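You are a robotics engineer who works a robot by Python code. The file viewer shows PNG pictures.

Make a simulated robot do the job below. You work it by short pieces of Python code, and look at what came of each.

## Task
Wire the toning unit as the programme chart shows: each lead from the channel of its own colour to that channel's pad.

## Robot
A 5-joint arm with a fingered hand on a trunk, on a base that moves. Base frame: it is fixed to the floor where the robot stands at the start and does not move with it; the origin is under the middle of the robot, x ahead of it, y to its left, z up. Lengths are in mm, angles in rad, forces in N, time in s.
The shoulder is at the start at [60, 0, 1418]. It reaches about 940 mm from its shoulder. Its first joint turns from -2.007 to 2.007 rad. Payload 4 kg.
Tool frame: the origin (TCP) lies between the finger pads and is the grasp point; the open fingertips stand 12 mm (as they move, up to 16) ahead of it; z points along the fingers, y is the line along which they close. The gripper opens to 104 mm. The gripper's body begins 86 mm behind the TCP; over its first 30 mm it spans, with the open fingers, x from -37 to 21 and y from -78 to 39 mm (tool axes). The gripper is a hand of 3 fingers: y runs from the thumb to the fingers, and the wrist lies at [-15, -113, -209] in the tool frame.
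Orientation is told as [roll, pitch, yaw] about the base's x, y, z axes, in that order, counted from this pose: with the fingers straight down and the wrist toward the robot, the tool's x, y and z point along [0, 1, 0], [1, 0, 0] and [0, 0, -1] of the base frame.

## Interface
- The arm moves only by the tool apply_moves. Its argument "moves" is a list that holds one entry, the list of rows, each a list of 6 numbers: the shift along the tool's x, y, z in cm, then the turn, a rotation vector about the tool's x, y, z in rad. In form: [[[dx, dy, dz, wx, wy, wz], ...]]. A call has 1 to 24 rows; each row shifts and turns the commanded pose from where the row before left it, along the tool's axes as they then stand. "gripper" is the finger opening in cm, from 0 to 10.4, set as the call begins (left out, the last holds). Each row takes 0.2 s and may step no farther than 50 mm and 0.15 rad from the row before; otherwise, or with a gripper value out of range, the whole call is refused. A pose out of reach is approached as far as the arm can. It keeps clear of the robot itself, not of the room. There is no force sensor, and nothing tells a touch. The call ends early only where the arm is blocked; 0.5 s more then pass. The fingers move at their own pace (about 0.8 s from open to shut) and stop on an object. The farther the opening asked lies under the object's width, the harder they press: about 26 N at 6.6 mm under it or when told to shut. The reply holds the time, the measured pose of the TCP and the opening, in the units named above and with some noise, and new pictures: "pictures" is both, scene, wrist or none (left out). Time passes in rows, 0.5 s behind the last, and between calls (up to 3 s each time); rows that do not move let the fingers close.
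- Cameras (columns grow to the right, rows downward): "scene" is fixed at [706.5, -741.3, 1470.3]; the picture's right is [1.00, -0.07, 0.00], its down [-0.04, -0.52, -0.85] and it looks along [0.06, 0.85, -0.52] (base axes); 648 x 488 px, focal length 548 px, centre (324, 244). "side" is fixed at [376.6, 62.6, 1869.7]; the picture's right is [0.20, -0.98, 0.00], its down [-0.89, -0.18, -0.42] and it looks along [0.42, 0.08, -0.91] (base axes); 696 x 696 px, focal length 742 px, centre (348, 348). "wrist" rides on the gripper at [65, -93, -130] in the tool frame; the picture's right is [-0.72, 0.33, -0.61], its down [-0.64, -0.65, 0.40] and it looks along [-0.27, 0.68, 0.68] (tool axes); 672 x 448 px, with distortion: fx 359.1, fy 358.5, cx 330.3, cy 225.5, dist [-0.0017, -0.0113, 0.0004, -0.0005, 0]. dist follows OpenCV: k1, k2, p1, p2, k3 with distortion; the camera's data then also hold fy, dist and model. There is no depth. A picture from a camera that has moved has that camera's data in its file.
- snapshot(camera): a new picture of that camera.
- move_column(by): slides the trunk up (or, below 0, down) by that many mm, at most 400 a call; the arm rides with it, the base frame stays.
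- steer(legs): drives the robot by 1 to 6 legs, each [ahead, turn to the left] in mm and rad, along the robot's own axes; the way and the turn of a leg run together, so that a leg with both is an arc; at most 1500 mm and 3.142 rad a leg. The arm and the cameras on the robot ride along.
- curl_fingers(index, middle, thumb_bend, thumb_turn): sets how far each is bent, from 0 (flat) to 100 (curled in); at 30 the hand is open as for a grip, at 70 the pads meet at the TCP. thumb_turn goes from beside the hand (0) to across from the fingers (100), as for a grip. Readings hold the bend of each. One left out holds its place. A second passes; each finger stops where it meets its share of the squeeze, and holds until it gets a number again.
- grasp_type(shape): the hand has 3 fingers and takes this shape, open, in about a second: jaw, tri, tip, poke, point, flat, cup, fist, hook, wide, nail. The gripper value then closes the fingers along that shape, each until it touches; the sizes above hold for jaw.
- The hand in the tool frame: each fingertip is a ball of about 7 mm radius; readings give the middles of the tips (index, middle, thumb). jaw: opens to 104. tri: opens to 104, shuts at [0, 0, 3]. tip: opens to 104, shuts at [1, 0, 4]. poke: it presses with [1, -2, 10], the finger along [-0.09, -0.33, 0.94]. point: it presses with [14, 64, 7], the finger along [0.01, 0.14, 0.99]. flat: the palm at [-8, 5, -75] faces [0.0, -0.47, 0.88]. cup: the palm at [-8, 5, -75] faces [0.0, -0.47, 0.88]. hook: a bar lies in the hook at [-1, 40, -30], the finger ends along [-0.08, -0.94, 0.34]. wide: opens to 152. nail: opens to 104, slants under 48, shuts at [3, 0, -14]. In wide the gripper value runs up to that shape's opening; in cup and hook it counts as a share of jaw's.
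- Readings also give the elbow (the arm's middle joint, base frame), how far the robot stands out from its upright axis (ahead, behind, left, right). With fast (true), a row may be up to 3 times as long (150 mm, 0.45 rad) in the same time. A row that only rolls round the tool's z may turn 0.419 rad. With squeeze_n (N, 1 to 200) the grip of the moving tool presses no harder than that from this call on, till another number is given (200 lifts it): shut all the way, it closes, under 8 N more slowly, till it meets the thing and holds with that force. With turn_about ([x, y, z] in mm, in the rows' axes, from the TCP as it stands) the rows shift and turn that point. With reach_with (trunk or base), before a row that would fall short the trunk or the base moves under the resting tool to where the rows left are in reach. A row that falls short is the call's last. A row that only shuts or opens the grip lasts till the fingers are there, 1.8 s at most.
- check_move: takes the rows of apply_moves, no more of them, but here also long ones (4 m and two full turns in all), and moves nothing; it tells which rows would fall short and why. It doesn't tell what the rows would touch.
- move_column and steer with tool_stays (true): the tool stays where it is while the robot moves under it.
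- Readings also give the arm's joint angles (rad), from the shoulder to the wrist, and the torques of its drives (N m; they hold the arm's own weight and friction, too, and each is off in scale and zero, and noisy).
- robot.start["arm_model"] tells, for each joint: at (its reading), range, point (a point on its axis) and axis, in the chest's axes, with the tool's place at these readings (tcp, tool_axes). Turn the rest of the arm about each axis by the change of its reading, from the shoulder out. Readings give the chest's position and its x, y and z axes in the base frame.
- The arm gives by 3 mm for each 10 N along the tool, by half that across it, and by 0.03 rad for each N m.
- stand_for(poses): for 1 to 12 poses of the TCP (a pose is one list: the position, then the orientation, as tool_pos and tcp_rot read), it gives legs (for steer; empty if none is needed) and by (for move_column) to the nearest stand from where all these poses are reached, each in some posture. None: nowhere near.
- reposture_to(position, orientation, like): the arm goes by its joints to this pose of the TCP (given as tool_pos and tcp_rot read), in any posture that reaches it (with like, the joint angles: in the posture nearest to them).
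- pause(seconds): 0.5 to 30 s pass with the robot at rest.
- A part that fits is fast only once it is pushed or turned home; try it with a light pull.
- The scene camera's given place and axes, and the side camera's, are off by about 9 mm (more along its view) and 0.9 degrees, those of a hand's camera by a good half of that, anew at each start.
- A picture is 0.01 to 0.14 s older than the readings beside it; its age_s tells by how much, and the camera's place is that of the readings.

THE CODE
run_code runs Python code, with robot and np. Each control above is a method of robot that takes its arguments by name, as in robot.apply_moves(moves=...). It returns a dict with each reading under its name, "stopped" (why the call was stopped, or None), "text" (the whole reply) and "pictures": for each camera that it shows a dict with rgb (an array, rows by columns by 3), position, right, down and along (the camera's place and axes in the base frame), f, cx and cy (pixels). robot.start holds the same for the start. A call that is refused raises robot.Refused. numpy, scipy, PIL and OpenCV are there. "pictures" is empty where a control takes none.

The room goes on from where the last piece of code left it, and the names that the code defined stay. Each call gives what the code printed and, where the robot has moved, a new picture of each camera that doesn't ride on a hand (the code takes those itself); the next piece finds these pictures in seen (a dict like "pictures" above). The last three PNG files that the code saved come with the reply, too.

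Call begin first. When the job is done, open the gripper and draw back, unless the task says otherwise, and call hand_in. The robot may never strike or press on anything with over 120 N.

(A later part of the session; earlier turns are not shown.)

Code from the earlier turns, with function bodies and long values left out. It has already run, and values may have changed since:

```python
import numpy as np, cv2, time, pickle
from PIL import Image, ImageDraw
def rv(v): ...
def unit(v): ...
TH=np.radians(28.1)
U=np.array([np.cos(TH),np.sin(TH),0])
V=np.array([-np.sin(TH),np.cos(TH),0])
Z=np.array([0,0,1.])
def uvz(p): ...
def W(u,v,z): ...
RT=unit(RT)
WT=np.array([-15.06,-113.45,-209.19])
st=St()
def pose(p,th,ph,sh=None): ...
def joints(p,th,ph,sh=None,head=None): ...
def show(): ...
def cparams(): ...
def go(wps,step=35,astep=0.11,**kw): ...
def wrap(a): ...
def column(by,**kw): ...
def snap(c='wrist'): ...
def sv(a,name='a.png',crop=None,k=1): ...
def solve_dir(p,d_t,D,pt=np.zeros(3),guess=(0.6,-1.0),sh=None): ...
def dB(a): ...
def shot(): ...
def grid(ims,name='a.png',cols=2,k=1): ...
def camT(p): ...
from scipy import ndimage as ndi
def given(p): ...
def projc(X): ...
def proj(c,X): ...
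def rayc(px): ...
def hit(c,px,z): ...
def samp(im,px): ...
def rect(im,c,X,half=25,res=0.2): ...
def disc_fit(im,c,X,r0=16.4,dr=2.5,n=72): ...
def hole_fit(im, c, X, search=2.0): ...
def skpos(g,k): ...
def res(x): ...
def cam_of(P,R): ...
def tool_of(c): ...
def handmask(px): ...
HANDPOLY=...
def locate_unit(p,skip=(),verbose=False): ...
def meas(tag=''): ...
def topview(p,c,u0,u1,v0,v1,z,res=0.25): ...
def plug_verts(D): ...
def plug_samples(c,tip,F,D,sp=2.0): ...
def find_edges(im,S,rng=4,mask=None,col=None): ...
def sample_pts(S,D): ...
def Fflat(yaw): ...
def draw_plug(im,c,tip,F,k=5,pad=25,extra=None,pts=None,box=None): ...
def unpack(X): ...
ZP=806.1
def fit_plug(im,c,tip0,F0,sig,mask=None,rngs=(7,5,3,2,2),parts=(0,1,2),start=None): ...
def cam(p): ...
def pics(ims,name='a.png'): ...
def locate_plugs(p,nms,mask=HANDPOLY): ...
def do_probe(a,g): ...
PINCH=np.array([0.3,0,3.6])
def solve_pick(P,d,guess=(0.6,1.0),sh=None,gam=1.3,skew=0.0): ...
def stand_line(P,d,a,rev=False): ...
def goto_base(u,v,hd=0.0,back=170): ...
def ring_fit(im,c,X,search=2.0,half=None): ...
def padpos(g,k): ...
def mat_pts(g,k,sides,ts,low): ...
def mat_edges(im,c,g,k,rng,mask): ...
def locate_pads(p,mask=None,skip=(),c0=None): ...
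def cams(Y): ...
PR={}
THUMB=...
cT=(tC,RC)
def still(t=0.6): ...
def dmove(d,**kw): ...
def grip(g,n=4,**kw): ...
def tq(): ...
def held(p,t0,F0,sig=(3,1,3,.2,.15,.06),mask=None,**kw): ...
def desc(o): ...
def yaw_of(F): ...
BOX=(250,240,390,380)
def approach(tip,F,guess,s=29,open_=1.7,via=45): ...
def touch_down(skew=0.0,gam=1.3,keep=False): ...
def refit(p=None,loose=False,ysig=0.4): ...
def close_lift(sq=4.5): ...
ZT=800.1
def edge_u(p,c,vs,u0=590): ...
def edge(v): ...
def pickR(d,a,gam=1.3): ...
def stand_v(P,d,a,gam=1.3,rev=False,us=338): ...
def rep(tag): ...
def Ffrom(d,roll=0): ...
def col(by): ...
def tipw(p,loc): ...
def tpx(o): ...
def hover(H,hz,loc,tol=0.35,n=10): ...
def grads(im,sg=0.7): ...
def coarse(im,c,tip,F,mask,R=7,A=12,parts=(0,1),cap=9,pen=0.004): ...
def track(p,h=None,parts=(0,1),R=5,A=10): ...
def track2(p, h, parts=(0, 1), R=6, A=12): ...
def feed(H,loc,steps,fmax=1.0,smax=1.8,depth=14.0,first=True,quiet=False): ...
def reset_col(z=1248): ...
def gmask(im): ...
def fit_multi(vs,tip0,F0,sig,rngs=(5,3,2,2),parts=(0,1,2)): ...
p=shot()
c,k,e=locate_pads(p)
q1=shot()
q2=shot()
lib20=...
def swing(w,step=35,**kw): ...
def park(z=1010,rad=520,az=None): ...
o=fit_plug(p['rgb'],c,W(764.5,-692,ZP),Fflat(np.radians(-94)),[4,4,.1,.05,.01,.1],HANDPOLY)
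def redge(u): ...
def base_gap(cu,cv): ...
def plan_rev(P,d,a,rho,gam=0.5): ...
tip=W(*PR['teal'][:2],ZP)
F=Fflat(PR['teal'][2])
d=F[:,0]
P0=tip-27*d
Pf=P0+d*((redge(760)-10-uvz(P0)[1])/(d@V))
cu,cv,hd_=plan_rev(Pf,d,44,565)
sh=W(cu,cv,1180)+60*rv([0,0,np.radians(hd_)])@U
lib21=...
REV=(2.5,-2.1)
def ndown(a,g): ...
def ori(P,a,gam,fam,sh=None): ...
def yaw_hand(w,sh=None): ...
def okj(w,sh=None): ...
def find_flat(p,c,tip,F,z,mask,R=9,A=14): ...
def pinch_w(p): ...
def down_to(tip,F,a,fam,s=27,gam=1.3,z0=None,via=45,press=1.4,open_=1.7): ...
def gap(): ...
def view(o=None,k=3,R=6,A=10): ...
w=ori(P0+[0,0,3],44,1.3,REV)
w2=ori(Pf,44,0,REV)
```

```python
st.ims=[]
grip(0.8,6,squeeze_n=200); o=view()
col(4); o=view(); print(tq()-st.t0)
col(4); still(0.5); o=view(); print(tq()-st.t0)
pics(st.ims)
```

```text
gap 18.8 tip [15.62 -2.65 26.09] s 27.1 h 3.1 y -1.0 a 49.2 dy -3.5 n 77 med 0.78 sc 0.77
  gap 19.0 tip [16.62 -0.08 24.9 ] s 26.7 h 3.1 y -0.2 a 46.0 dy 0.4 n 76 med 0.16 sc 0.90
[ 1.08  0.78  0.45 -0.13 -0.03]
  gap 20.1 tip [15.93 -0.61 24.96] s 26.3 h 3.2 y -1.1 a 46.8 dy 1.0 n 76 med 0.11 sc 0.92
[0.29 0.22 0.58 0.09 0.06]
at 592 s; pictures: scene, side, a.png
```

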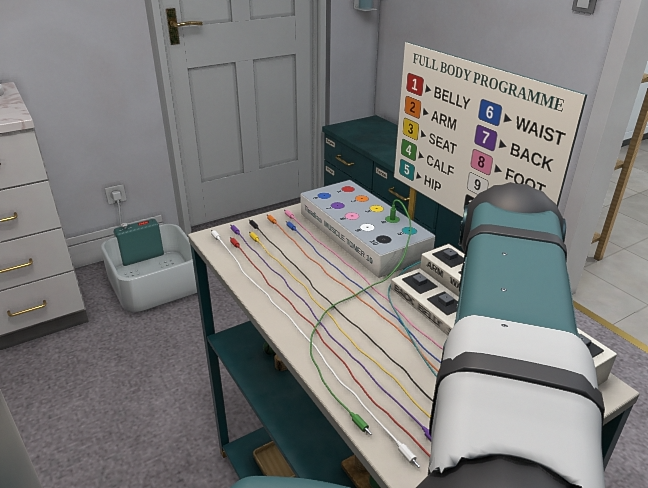

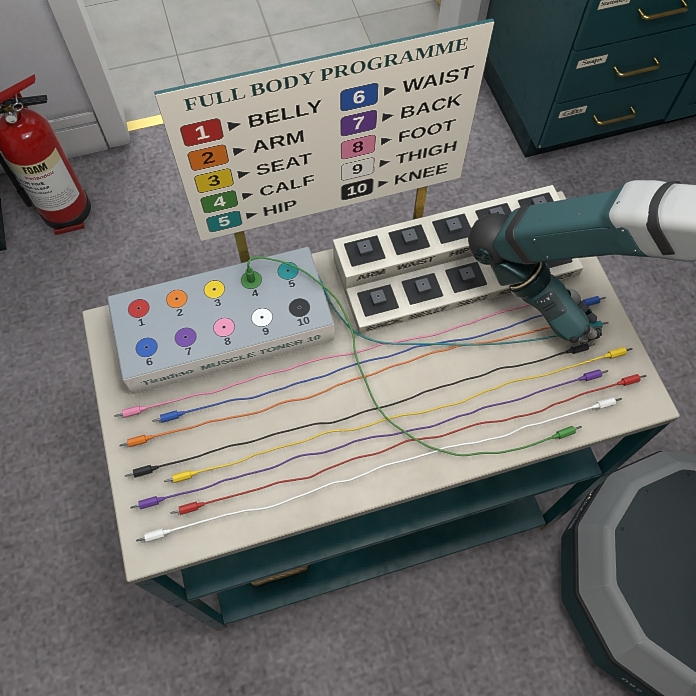

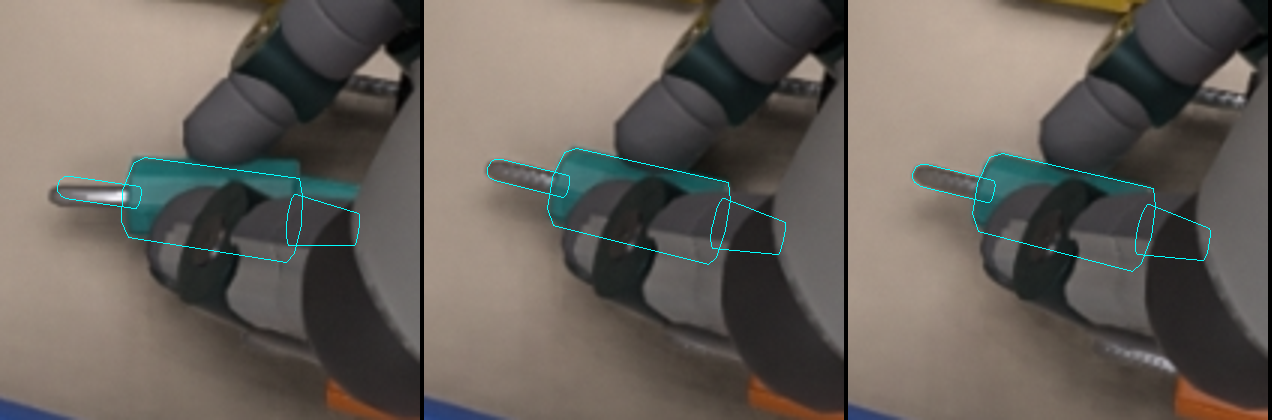

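```python
st.h=o; st.ims=[]
b=st.p-st.cp
Pf=W(760,redge(760)-11,ZP+2.8+2.5); w=ori(Pf,44,0.5,REV)
go([(w[0]-b,w[1],w[2])],step=6,tail=3); o=view()
p=o['img']; c=cam(p); print(uvz(pinch_w(p)))
def edge_v(p,c,us,v0,sg=1):
    out=[]
    for u in us:
        vs=np.arange(v0-10,v0+10,0.1); I=samp(p['rgb'],proj(c,np.array([W(u,v,ZT) for v in vs]))).mean(1); out.append(vs[(sg*ndi.gaussian_filter1d(I,4,order=1)).argmax()])
    return np.array(out)
print(edge_v(p,c,[680,700,795,810],-732))
pics(st.ims+[p['rgb']])
```

```text
gap 20.1 tip [11.29 -4.83 25.41] s 24.5 h 4.1 y -1.0 a 53.5 dy -8.9 n 64 med 0.37 sc 0.62
[ 760.1  -742.16  809.11]
[-731.3 -731.5 -731.6 -732.7]
at 596 s; pictures: scene, side, a.png
```

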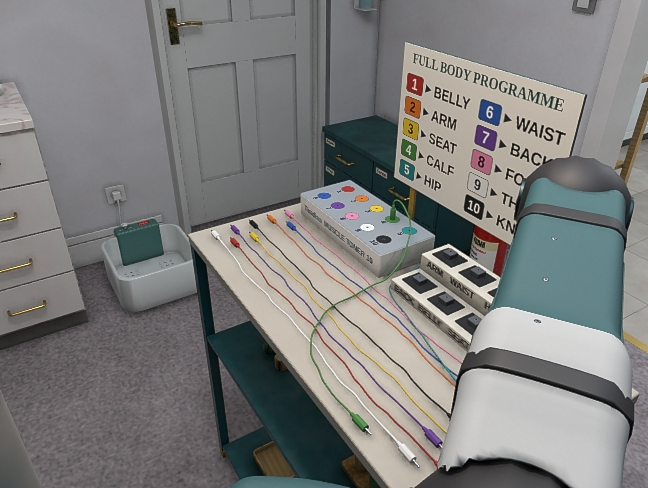

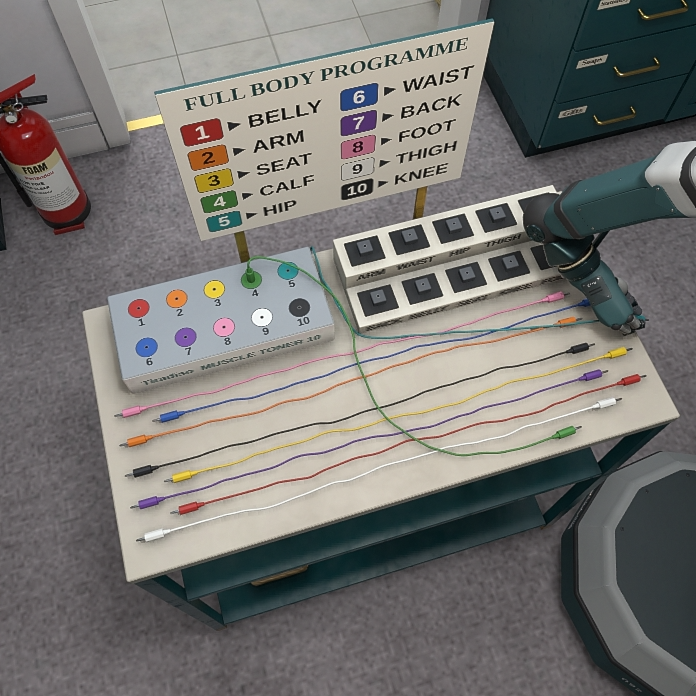

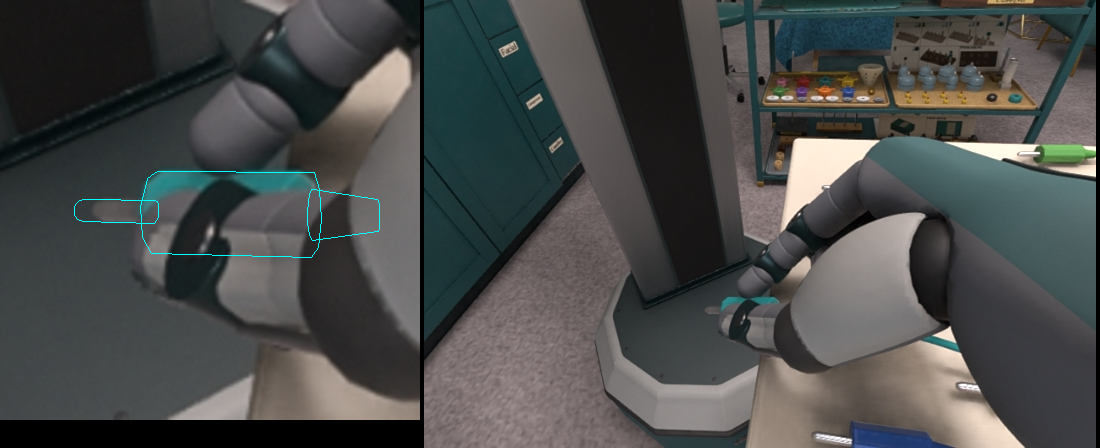

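```python
grip(1.6,6); still(0.6); p=shot(); c=cam(p); print(st.r['fingertips'],uvz(pinch_w(p)))
Fg=Fflat(np.radians(-100)); tg=pinch_w(p)*[1,1,0]+[0,0,ZP]+26*Fg[:,0]
pics([draw_plug(p['rgb'],c,tg,Fg,k=6,box=BOX)])
```

```text
[[0.2, 15.1, 3.9], [-8.3, -4.0, -46.7], [-0.2, -15.3, 3.0]] [ 761.6  -742.75  809.42]
at 598 s; pictures: scene, side, a.png
```

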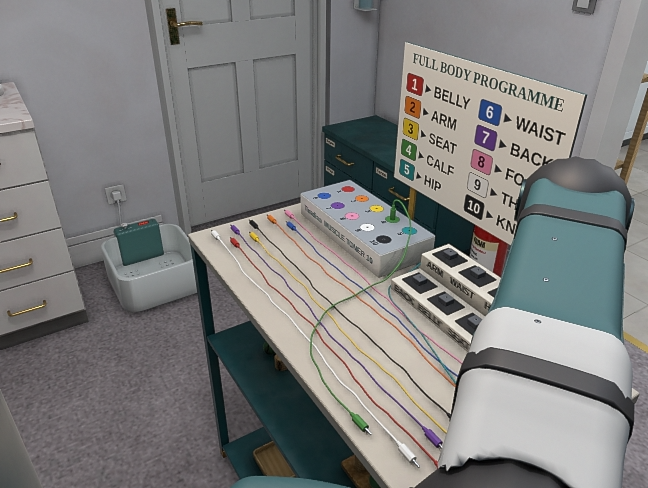

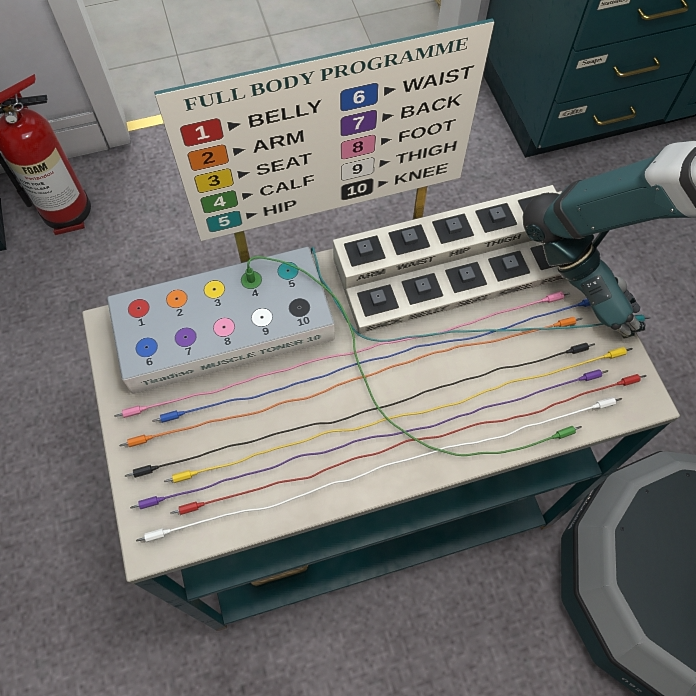

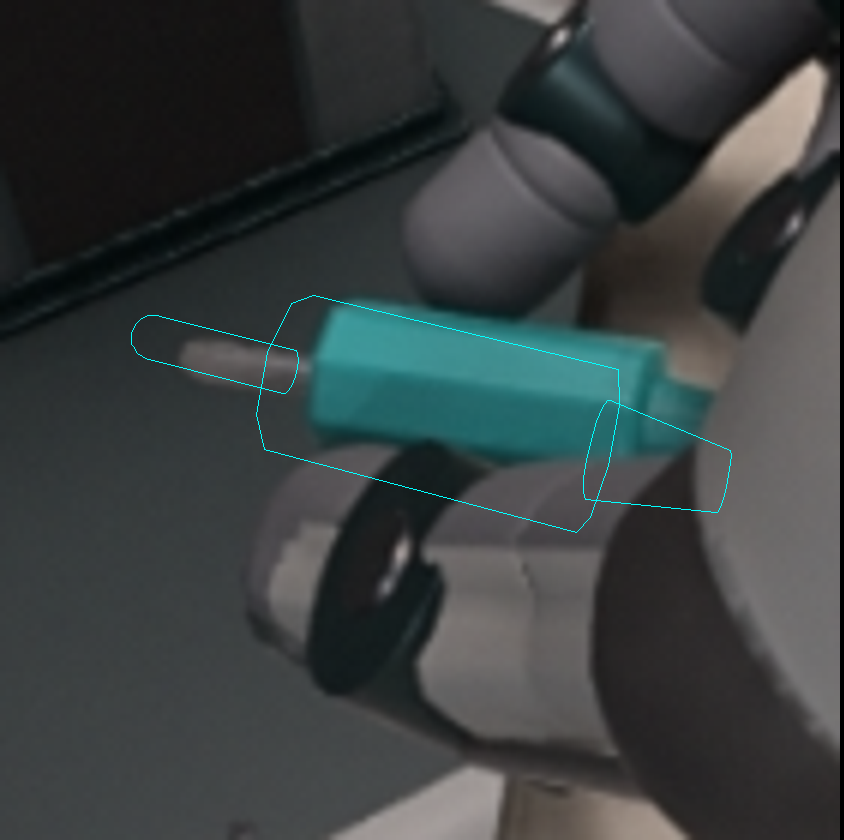

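```python
o=find_flat(p,c,tg,Fg,ZP,THUMB,R=12); print(uvz(o['tip']),np.degrees(yaw_of(o['F'])),o['med'],o['sc'])
o=fit_plug(p['rgb'],c,o['tip'],o['F'],[2,2,.5,.2,.2,.2],THUMB,rngs=(2.5,2,1.5,1.5)); print(uvz(o['tip']),uvz(o['F'][:,0]),o['x'],o['med'])
st.ims=[draw_plug(p['rgb'],c,o['tip'],o['F'],k=4,box=BOX,pts=o['pts'])]
tip,F=o['tip'],o['F']; P=tip-24*F[:,0]; print(uvz(P),uvz(pinch_w(p)))
e=P-pinch_w(p); dmove(e*[1,1,0],tail=2); t0=tq()
for i in range(8):
    col(-1); dt=tq()-t0; p=shot(); o=find_flat(p,cam(p),tip,F,P[2],THUMB,R=5,A=6); print(round(dt[3],2),uvz(pinch_w(p)-P),uvz(o['tip']-tip))
    if abs(dt[3])>0.4 or -(i+1)<e[2]-0.3: break
c=cam(p); st.h=dict(tip=p['tR'].T@(tip-p['tp']),F=p['tR'].T@F,n=0,med=0); print(desc(st.h)); st.ims.append(draw_plug(p['rgb'],c,tip,F,k=4,box=BOX))
pics(st.ims)
```

```text
[ 758.83 -764.76  805.78] -93.55745343493462 0.19509665239167615 0.8667432511638701
[ 756.9  -764.64  802.93] [-0.12 -0.99 -0.1 ] [ 0.18 -0.36 -0.2  -0.02  0.1  -0.06] 0.18490938115615319
[ 759.77 -740.93  805.29] [ 761.6  -742.75  809.42]
0.0 [-0.35  1.06  2.63] [0.66 0.62 2.  ]
0.08 [-0.45  0.66  1.93] [0.66 0.49 1.99]
-0.01 [0.48 0.5  1.13] [1.81 0.07 1.99]
-0.08 [-0.85 -0.71  0.13] [ 0.42 -1.35  1.96]
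-0.18 [-0.08  1.37 -0.57] [0.31 0.66 1.91]
tip [17.16 -1.41 22.4 ] s 25.3 h -0.7 y -0.3 a 49.7 dy -2.6 n 0 med 0.00
at 602 s; pictures: scene, side, a.png
```

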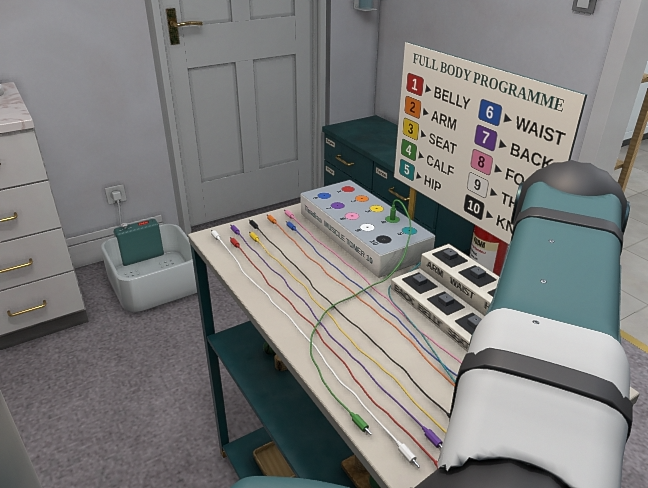

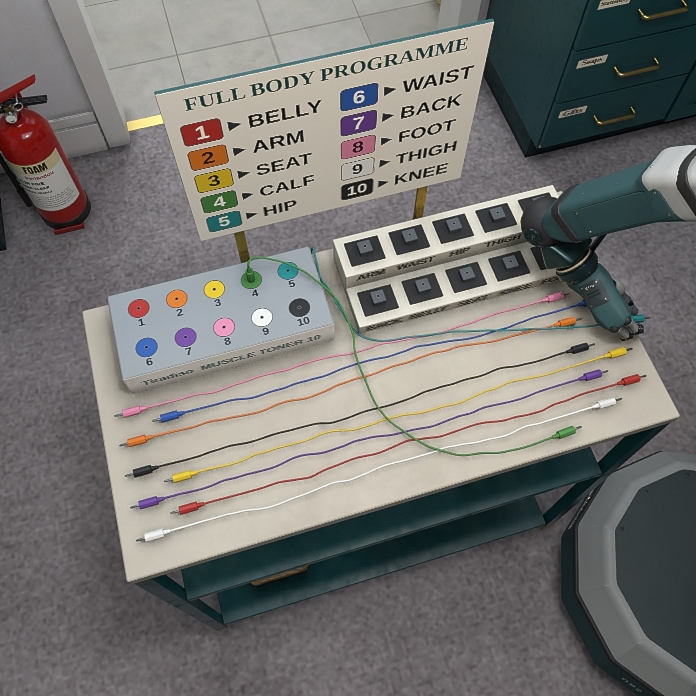

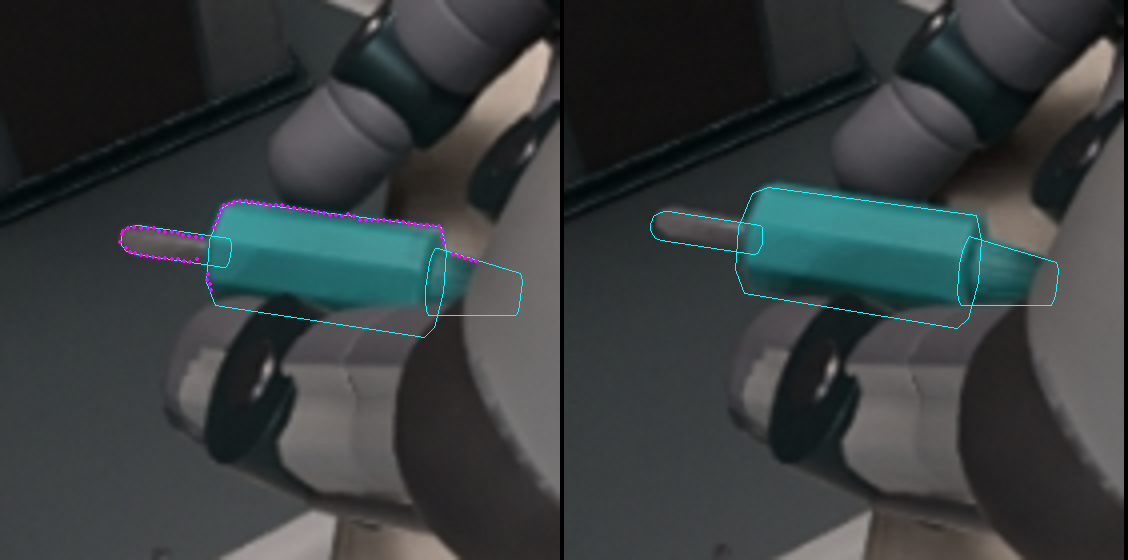

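```python
st.ims=[]
grip(0,8,squeeze_n=6); o=view()
col(12); o=view(o); grip(0,5,squeeze_n=200); o=view(o); still(1.5); o=view(o)
print(st.r['fingertips']); pics(st.ims)
```

```text
gap 23.8 tip [16.32 -1.55 22.13] s 24.5 h -0.7 y 0.1 a 50.9 dy -3.9 n 82 med 0.21 sc 0.97
  gap 23.8 tip [16.57 -1.25 22.04] s 24.6 h -0.5 y 0.2 a 49.8 dy -3.4 n 82 med 0.23 sc 0.97
  gap 21.5 tip [17.01 -0.49 21.74] s 24.6 h -0.6 y 0.6 a 48.7 dy -2.6 n 83 med 0.24 sc 0.97
  gap 21.5 tip [17.02 -0.5  21.75] s 24.7 h -0.5 y 0.7 a 48.5 dy -2.8 n 83 med 0.24 sc 0.97
[[0.8, 9.7, 3.4], [-8.3, -3.1, -58.3], [0.3, -11.8, 3.1]]
at 608 s; pictures: scene, side, a.png
```

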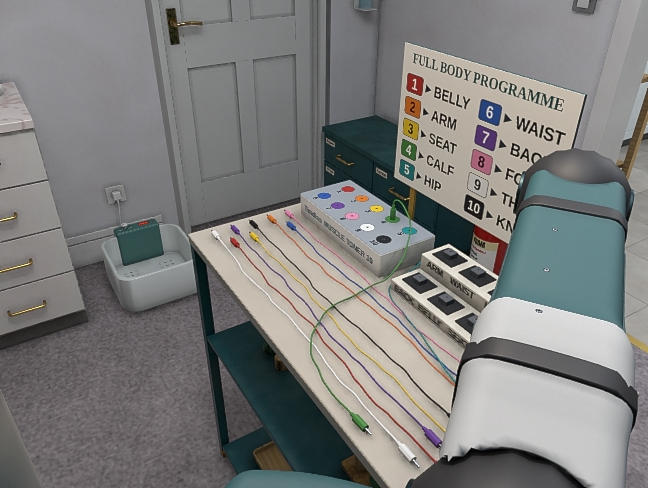

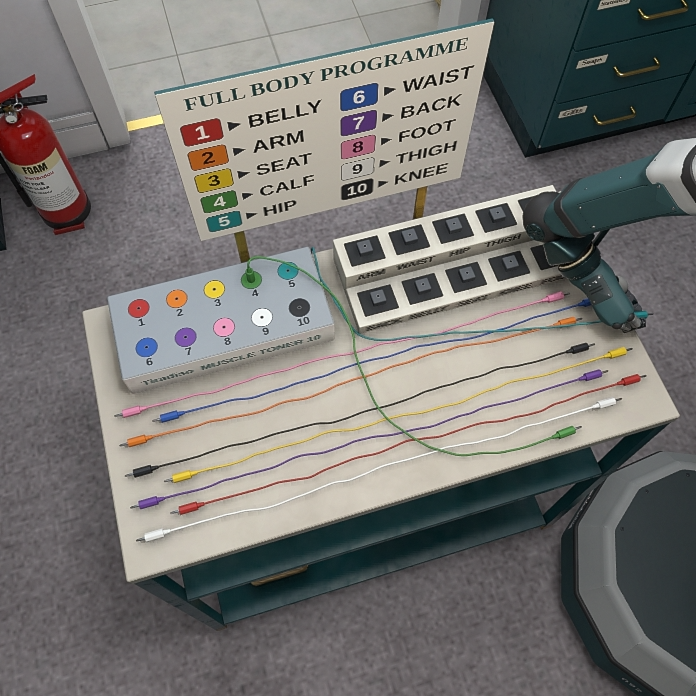

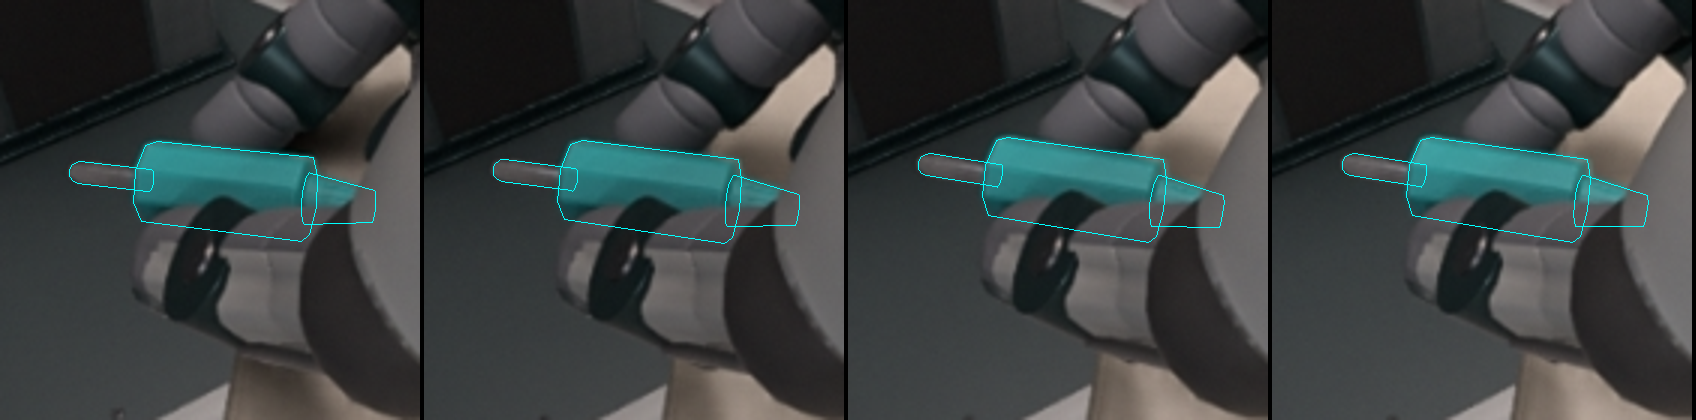

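```python
st.h=o; hT=o
r_=np.radians
wps=[(W(700,-740,850),r_(140),r_(-120)),(W(650,-715,880),r_(135),r_(-118)),(W(620,-640,1000),r_(115),r_(-110)),(W(610,-540,1120),r_(90),r_(-95))]
for w in wps: print(okj(w),np.round(list(joints(*w).values()),2))
go(wps[:2],step=10); s1=snap('side'); go(wps[2:],step=12,tail=2); st.ims=[]; o=view(hT); print(tq())
pics([np.array(Image.fromarray(s1['rgb']).crop((280,200,680,480)).resize((800,560),Image.BICUBIC))]+st.ims)
```

```text
True [ -0.05  -0.36   1.39   1.42  -2.09 536.23 503.38]
True [ -0.22  -0.53   1.6    1.28  -2.06 485.53 464.65]
True [ -0.43  -0.97   1.78   1.19  -1.92 438.18 437.59]
True [ -0.57  -1.24   1.7    1.11  -1.66 460.18 429.3 ]
  gap 21.5 tip [17.4   0.09 21.5 ] s 24.7 h -0.3 y 0.6 a 47.0 dy -1.2 n 83 med 0.27 sc 0.96
[ -0.15 -11.3   -6.95   0.13  -0.12]
at 617 s; pictures: scene, side, a.png
```

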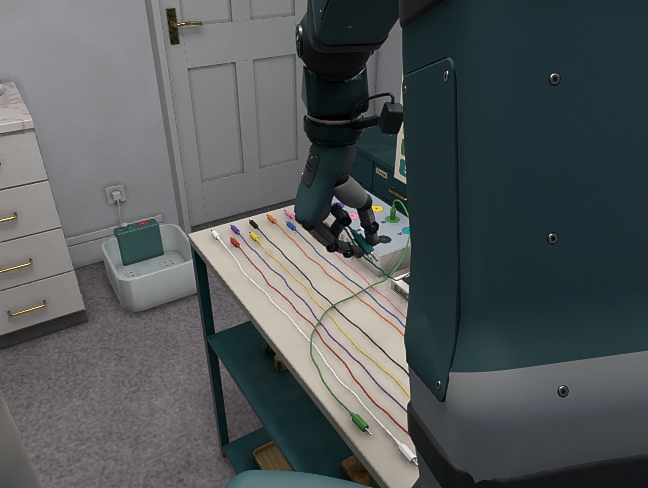

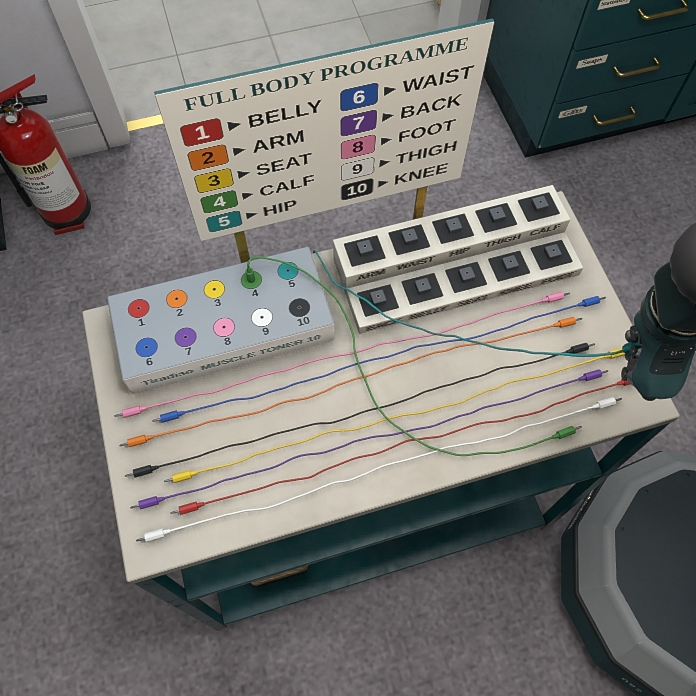

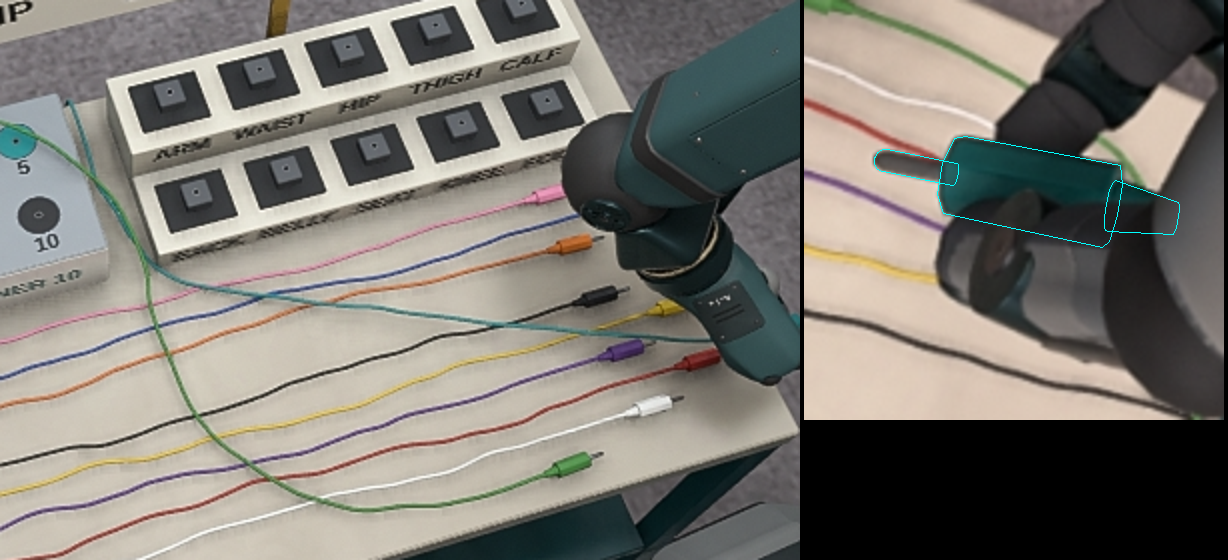

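```python
w=(W(610,-420,1150),r_(75),r_(-85)); print(okj(w)); go([w],step=10); col(60); s1=snap('side'); print(tq())
col(60); s2=snap('side'); print(tq()); col(50); st.ims=[]; o=view(hT); print(tq(),uvz(st.p))
cr=lambda s:np.array(Image.fromarray(s['rgb']).crop((270,220,470,400)).resize((600,540),Image.BICUBIC))
pics([cr(s1),cr(s2)]+st.ims)
```

```text
True
[ -0.65 -14.27  -7.69  -0.04  -0.09]
[ -0.54 -14.12  -7.43  -0.16  -0.07]
  gap 15.4 tip [15.6  -1.71 21.79] s 23.8 h 0.8 y -0.3 a 47.9 dy -3.5 n 47 med 0.49 sc 0.41
[ -0.15 -14.22  -7.5   -0.01  -0.07] [ 609.   -419.27 1317.7 ]
at 625 s; pictures: scene, side, a.png
```

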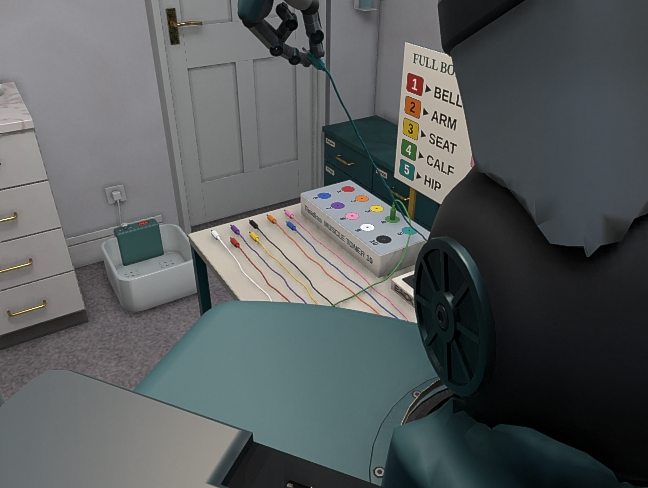

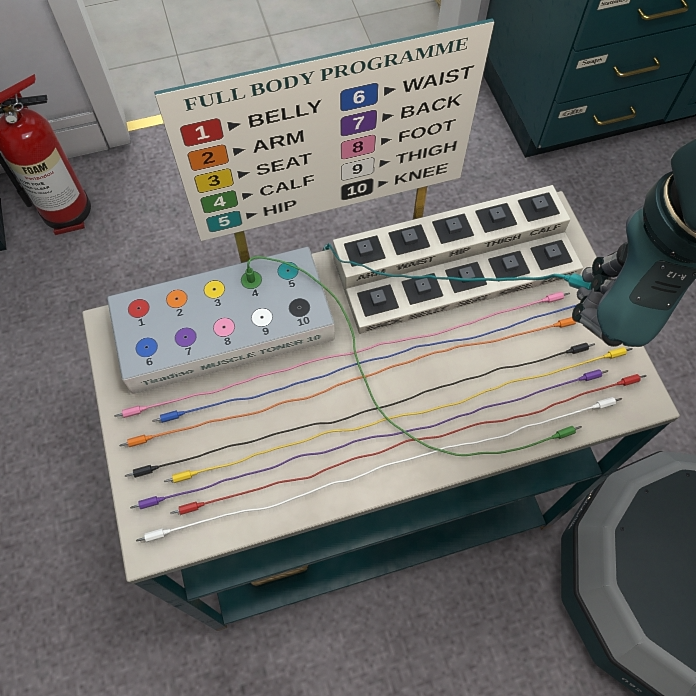

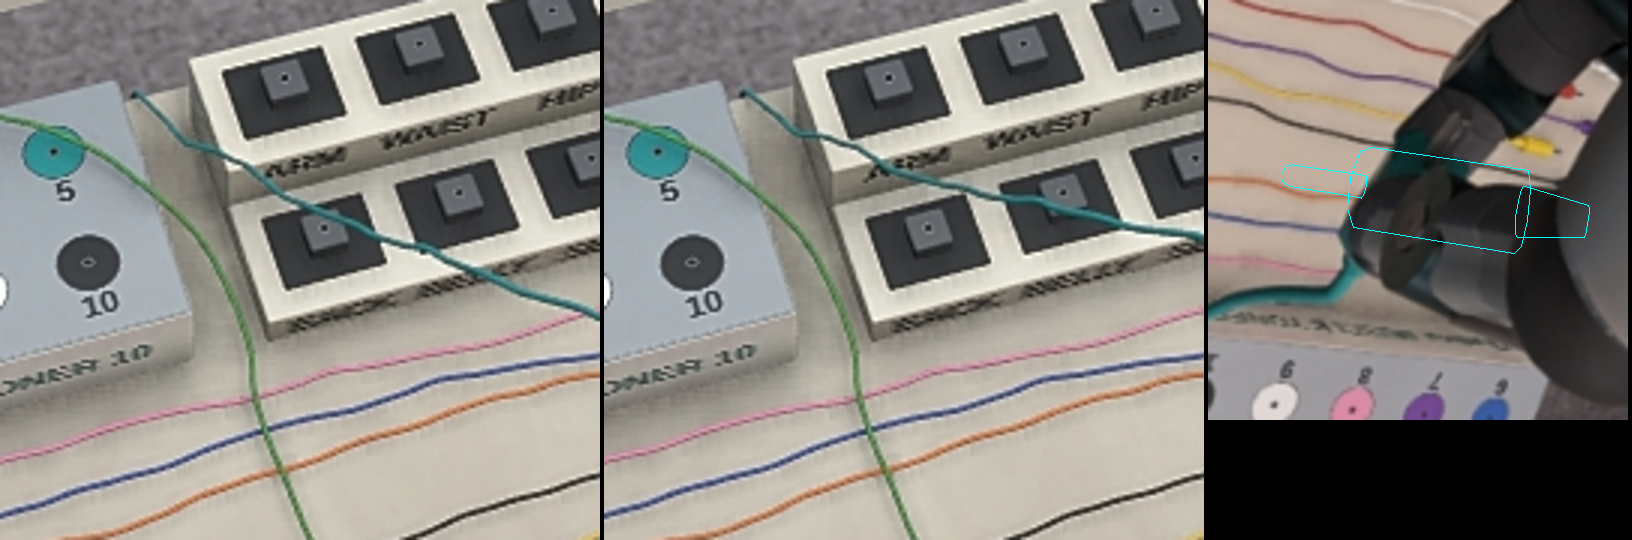

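```python
sv(seen['side'],'a.png',(295,225,375,295),12); sv(seen['scene'],'b.png',(260,10,370,120),8); sv(o['img'],'c.png',(200,200,420,420),4); print(st.r['fingertips'],st.r['width'])
```

```text
[[1.2, 7.2, 2.8], [-7.8, -2.5, -59.2], [1.7, -8.2, 1.6]] 7.3
at 625 s; pictures: a.png, b.png, c.png
```

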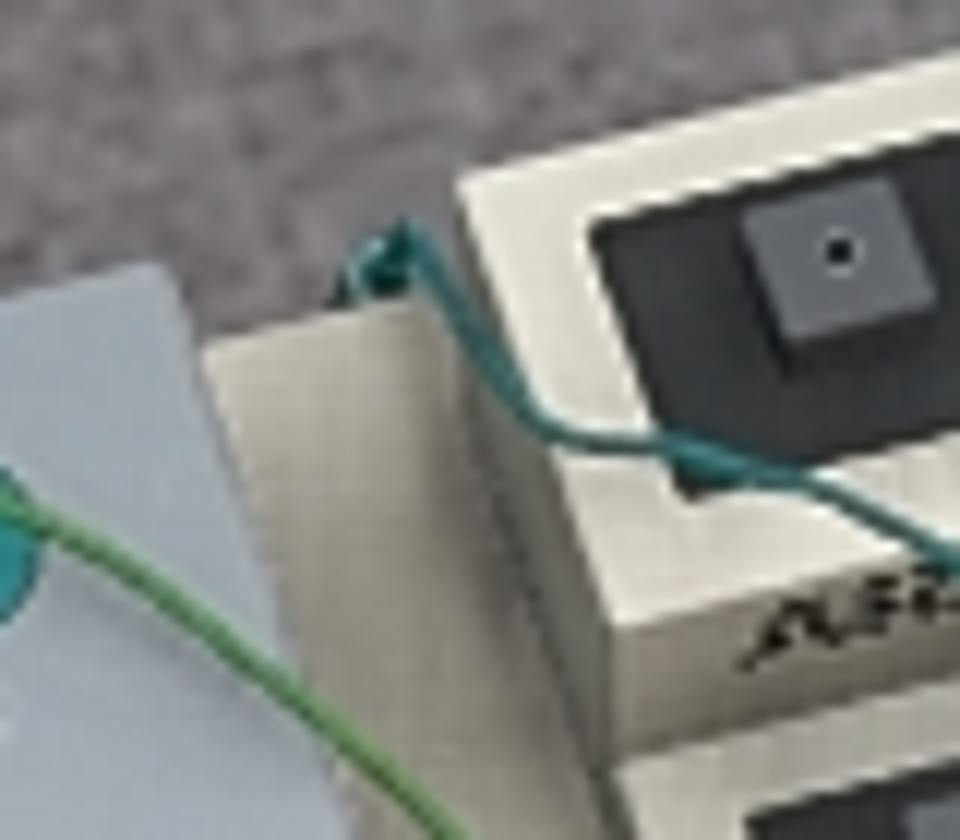

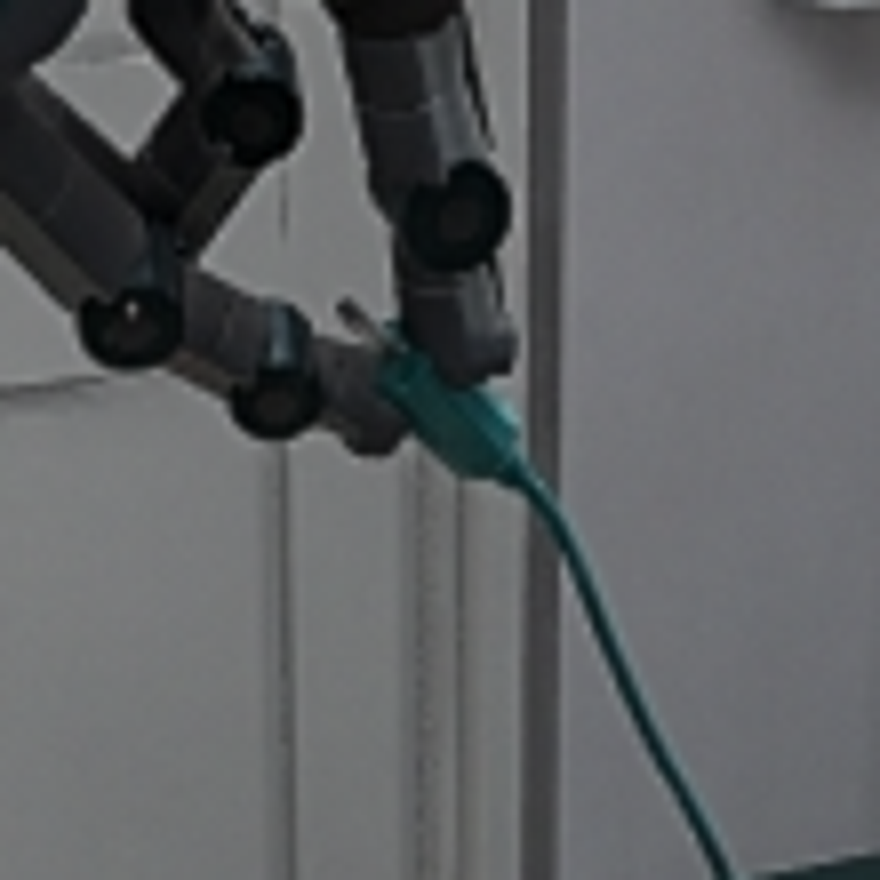

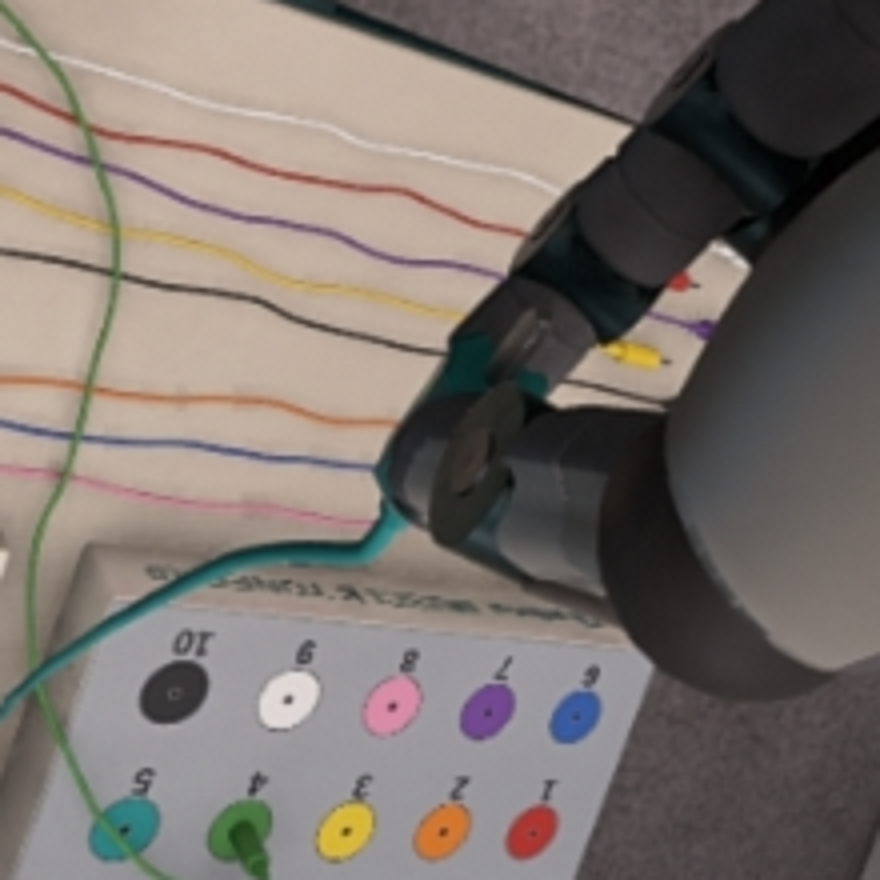

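```python
_,th,ph,_=cparams()
r=go([(st.cp+W(-10,10,45),th,ph)],step=15,squeeze_n=8,gripper=0,pictures='both'); print(gap(),tq())
a=r['pictures']['wrist']; s1=snap('side')
if gap()>13:
    r=go([(st.cp+W(-20,10,50),th,ph)],step=15,pictures='both'); print(gap(),tq())
pics([cr(s1),np.array(Image.fromarray(r['pictures']['wrist']['rgb']).crop((200,200,420,420)).resize((540,540),Image.BICUBIC))])
```

```text
17.5 [ -0.15 -13.28  -7.57  -0.05  -0.13]
17.5 [ -1.01 -13.44  -8.21  -0.02  -0.02]
at 629 s; pictures: scene, side, a.png
```

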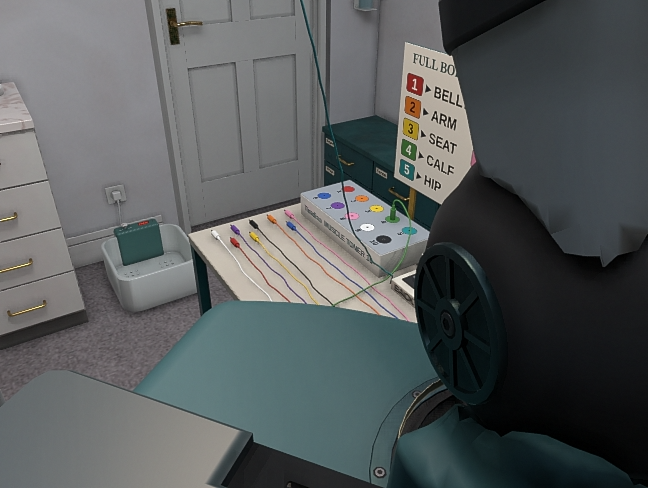

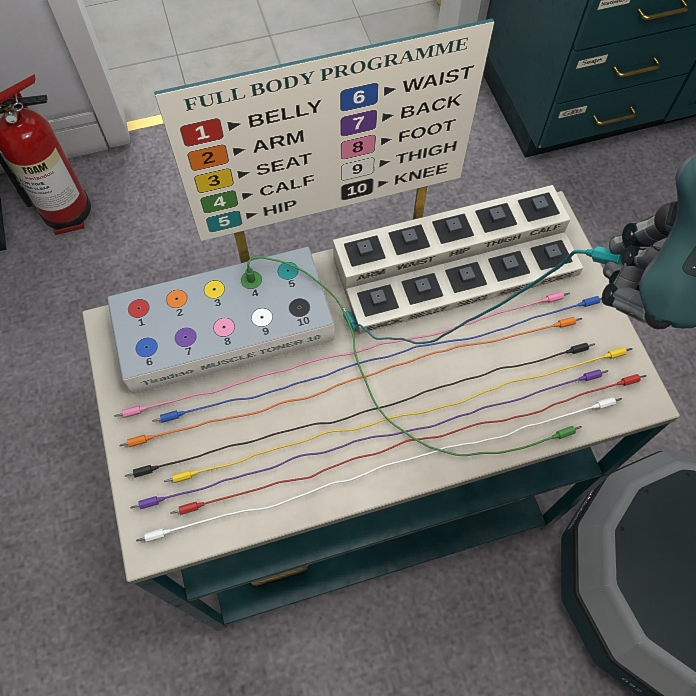

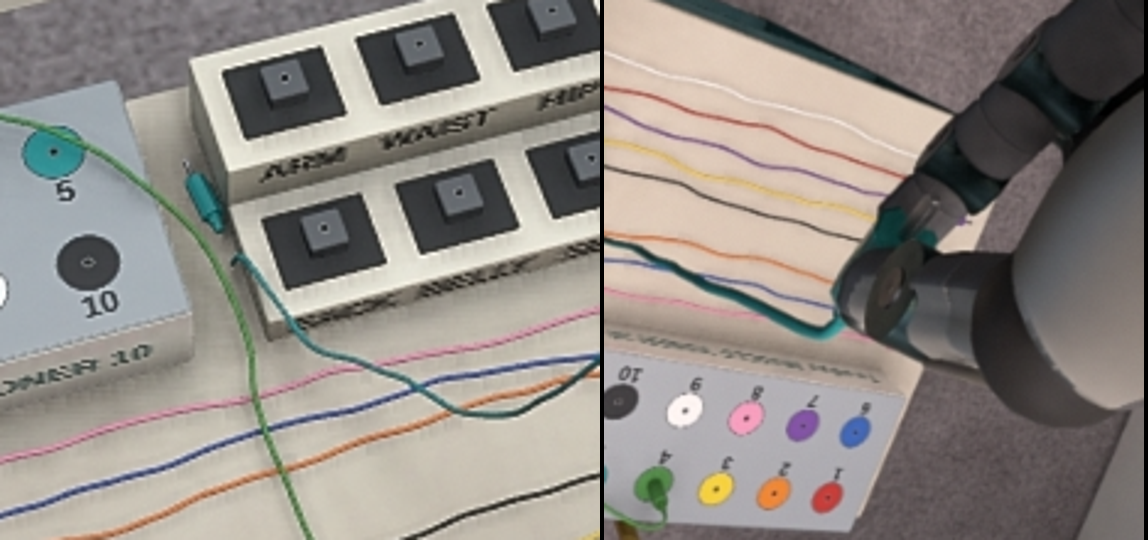

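```python
print(st.r['trunk travel left (down, up)'],uvz(st.cp))
_,th,ph,_=cparams()
go([(W(660,-350,st.cp[2]+10),th,ph)],step=12); print(gap())
if gap()>14: col(100); still(0.5); print(gap(),uvz(st.p))
```

```text
[-874.0, 116.0] [ 580. -400. 1415.]
16.5
16.6 [ 660.86 -348.9  1522.4 ]
at 635 s; pictures: scene, side
```

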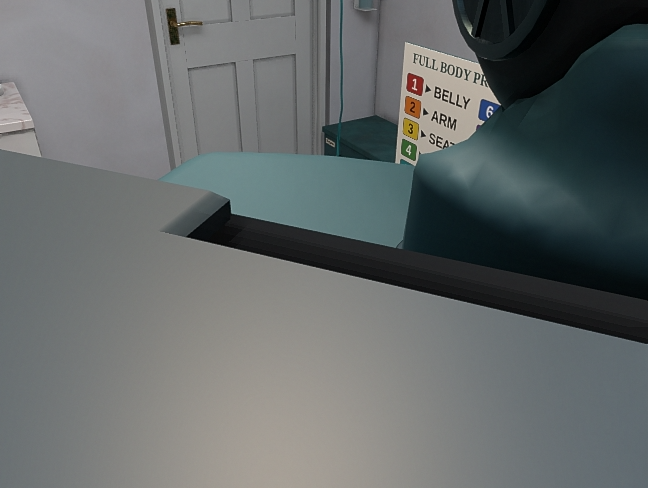

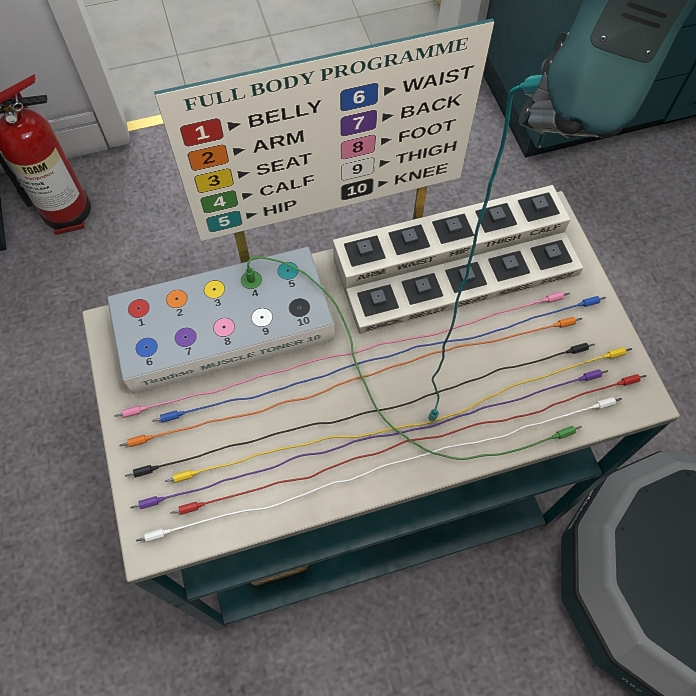

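```python
_,th,ph,_=cparams()
w=(W(612,-175,1555),r_(62),ph); print(okj(w),joints(*w))
go([(st.cp+[0,0,32],th,ph)],step=8); go([w],step=8,astep=0.03); print(gap())
ims=[]
for i in range(3): still(0.55); ims.append(np.array(Image.fromarray(snap('side')['rgb']).crop((230,400,430,560)).resize((500,400),Image.BICUBIC)))
pics(ims)
```

```text
False None
!! ['out of reach, approached as far as the arm can: row 14 (row 14: the arm is stretched; short by 8.0 mm and 0.017 rad)']
17.1
at 643 s; pictures: scene, side, a.png
```

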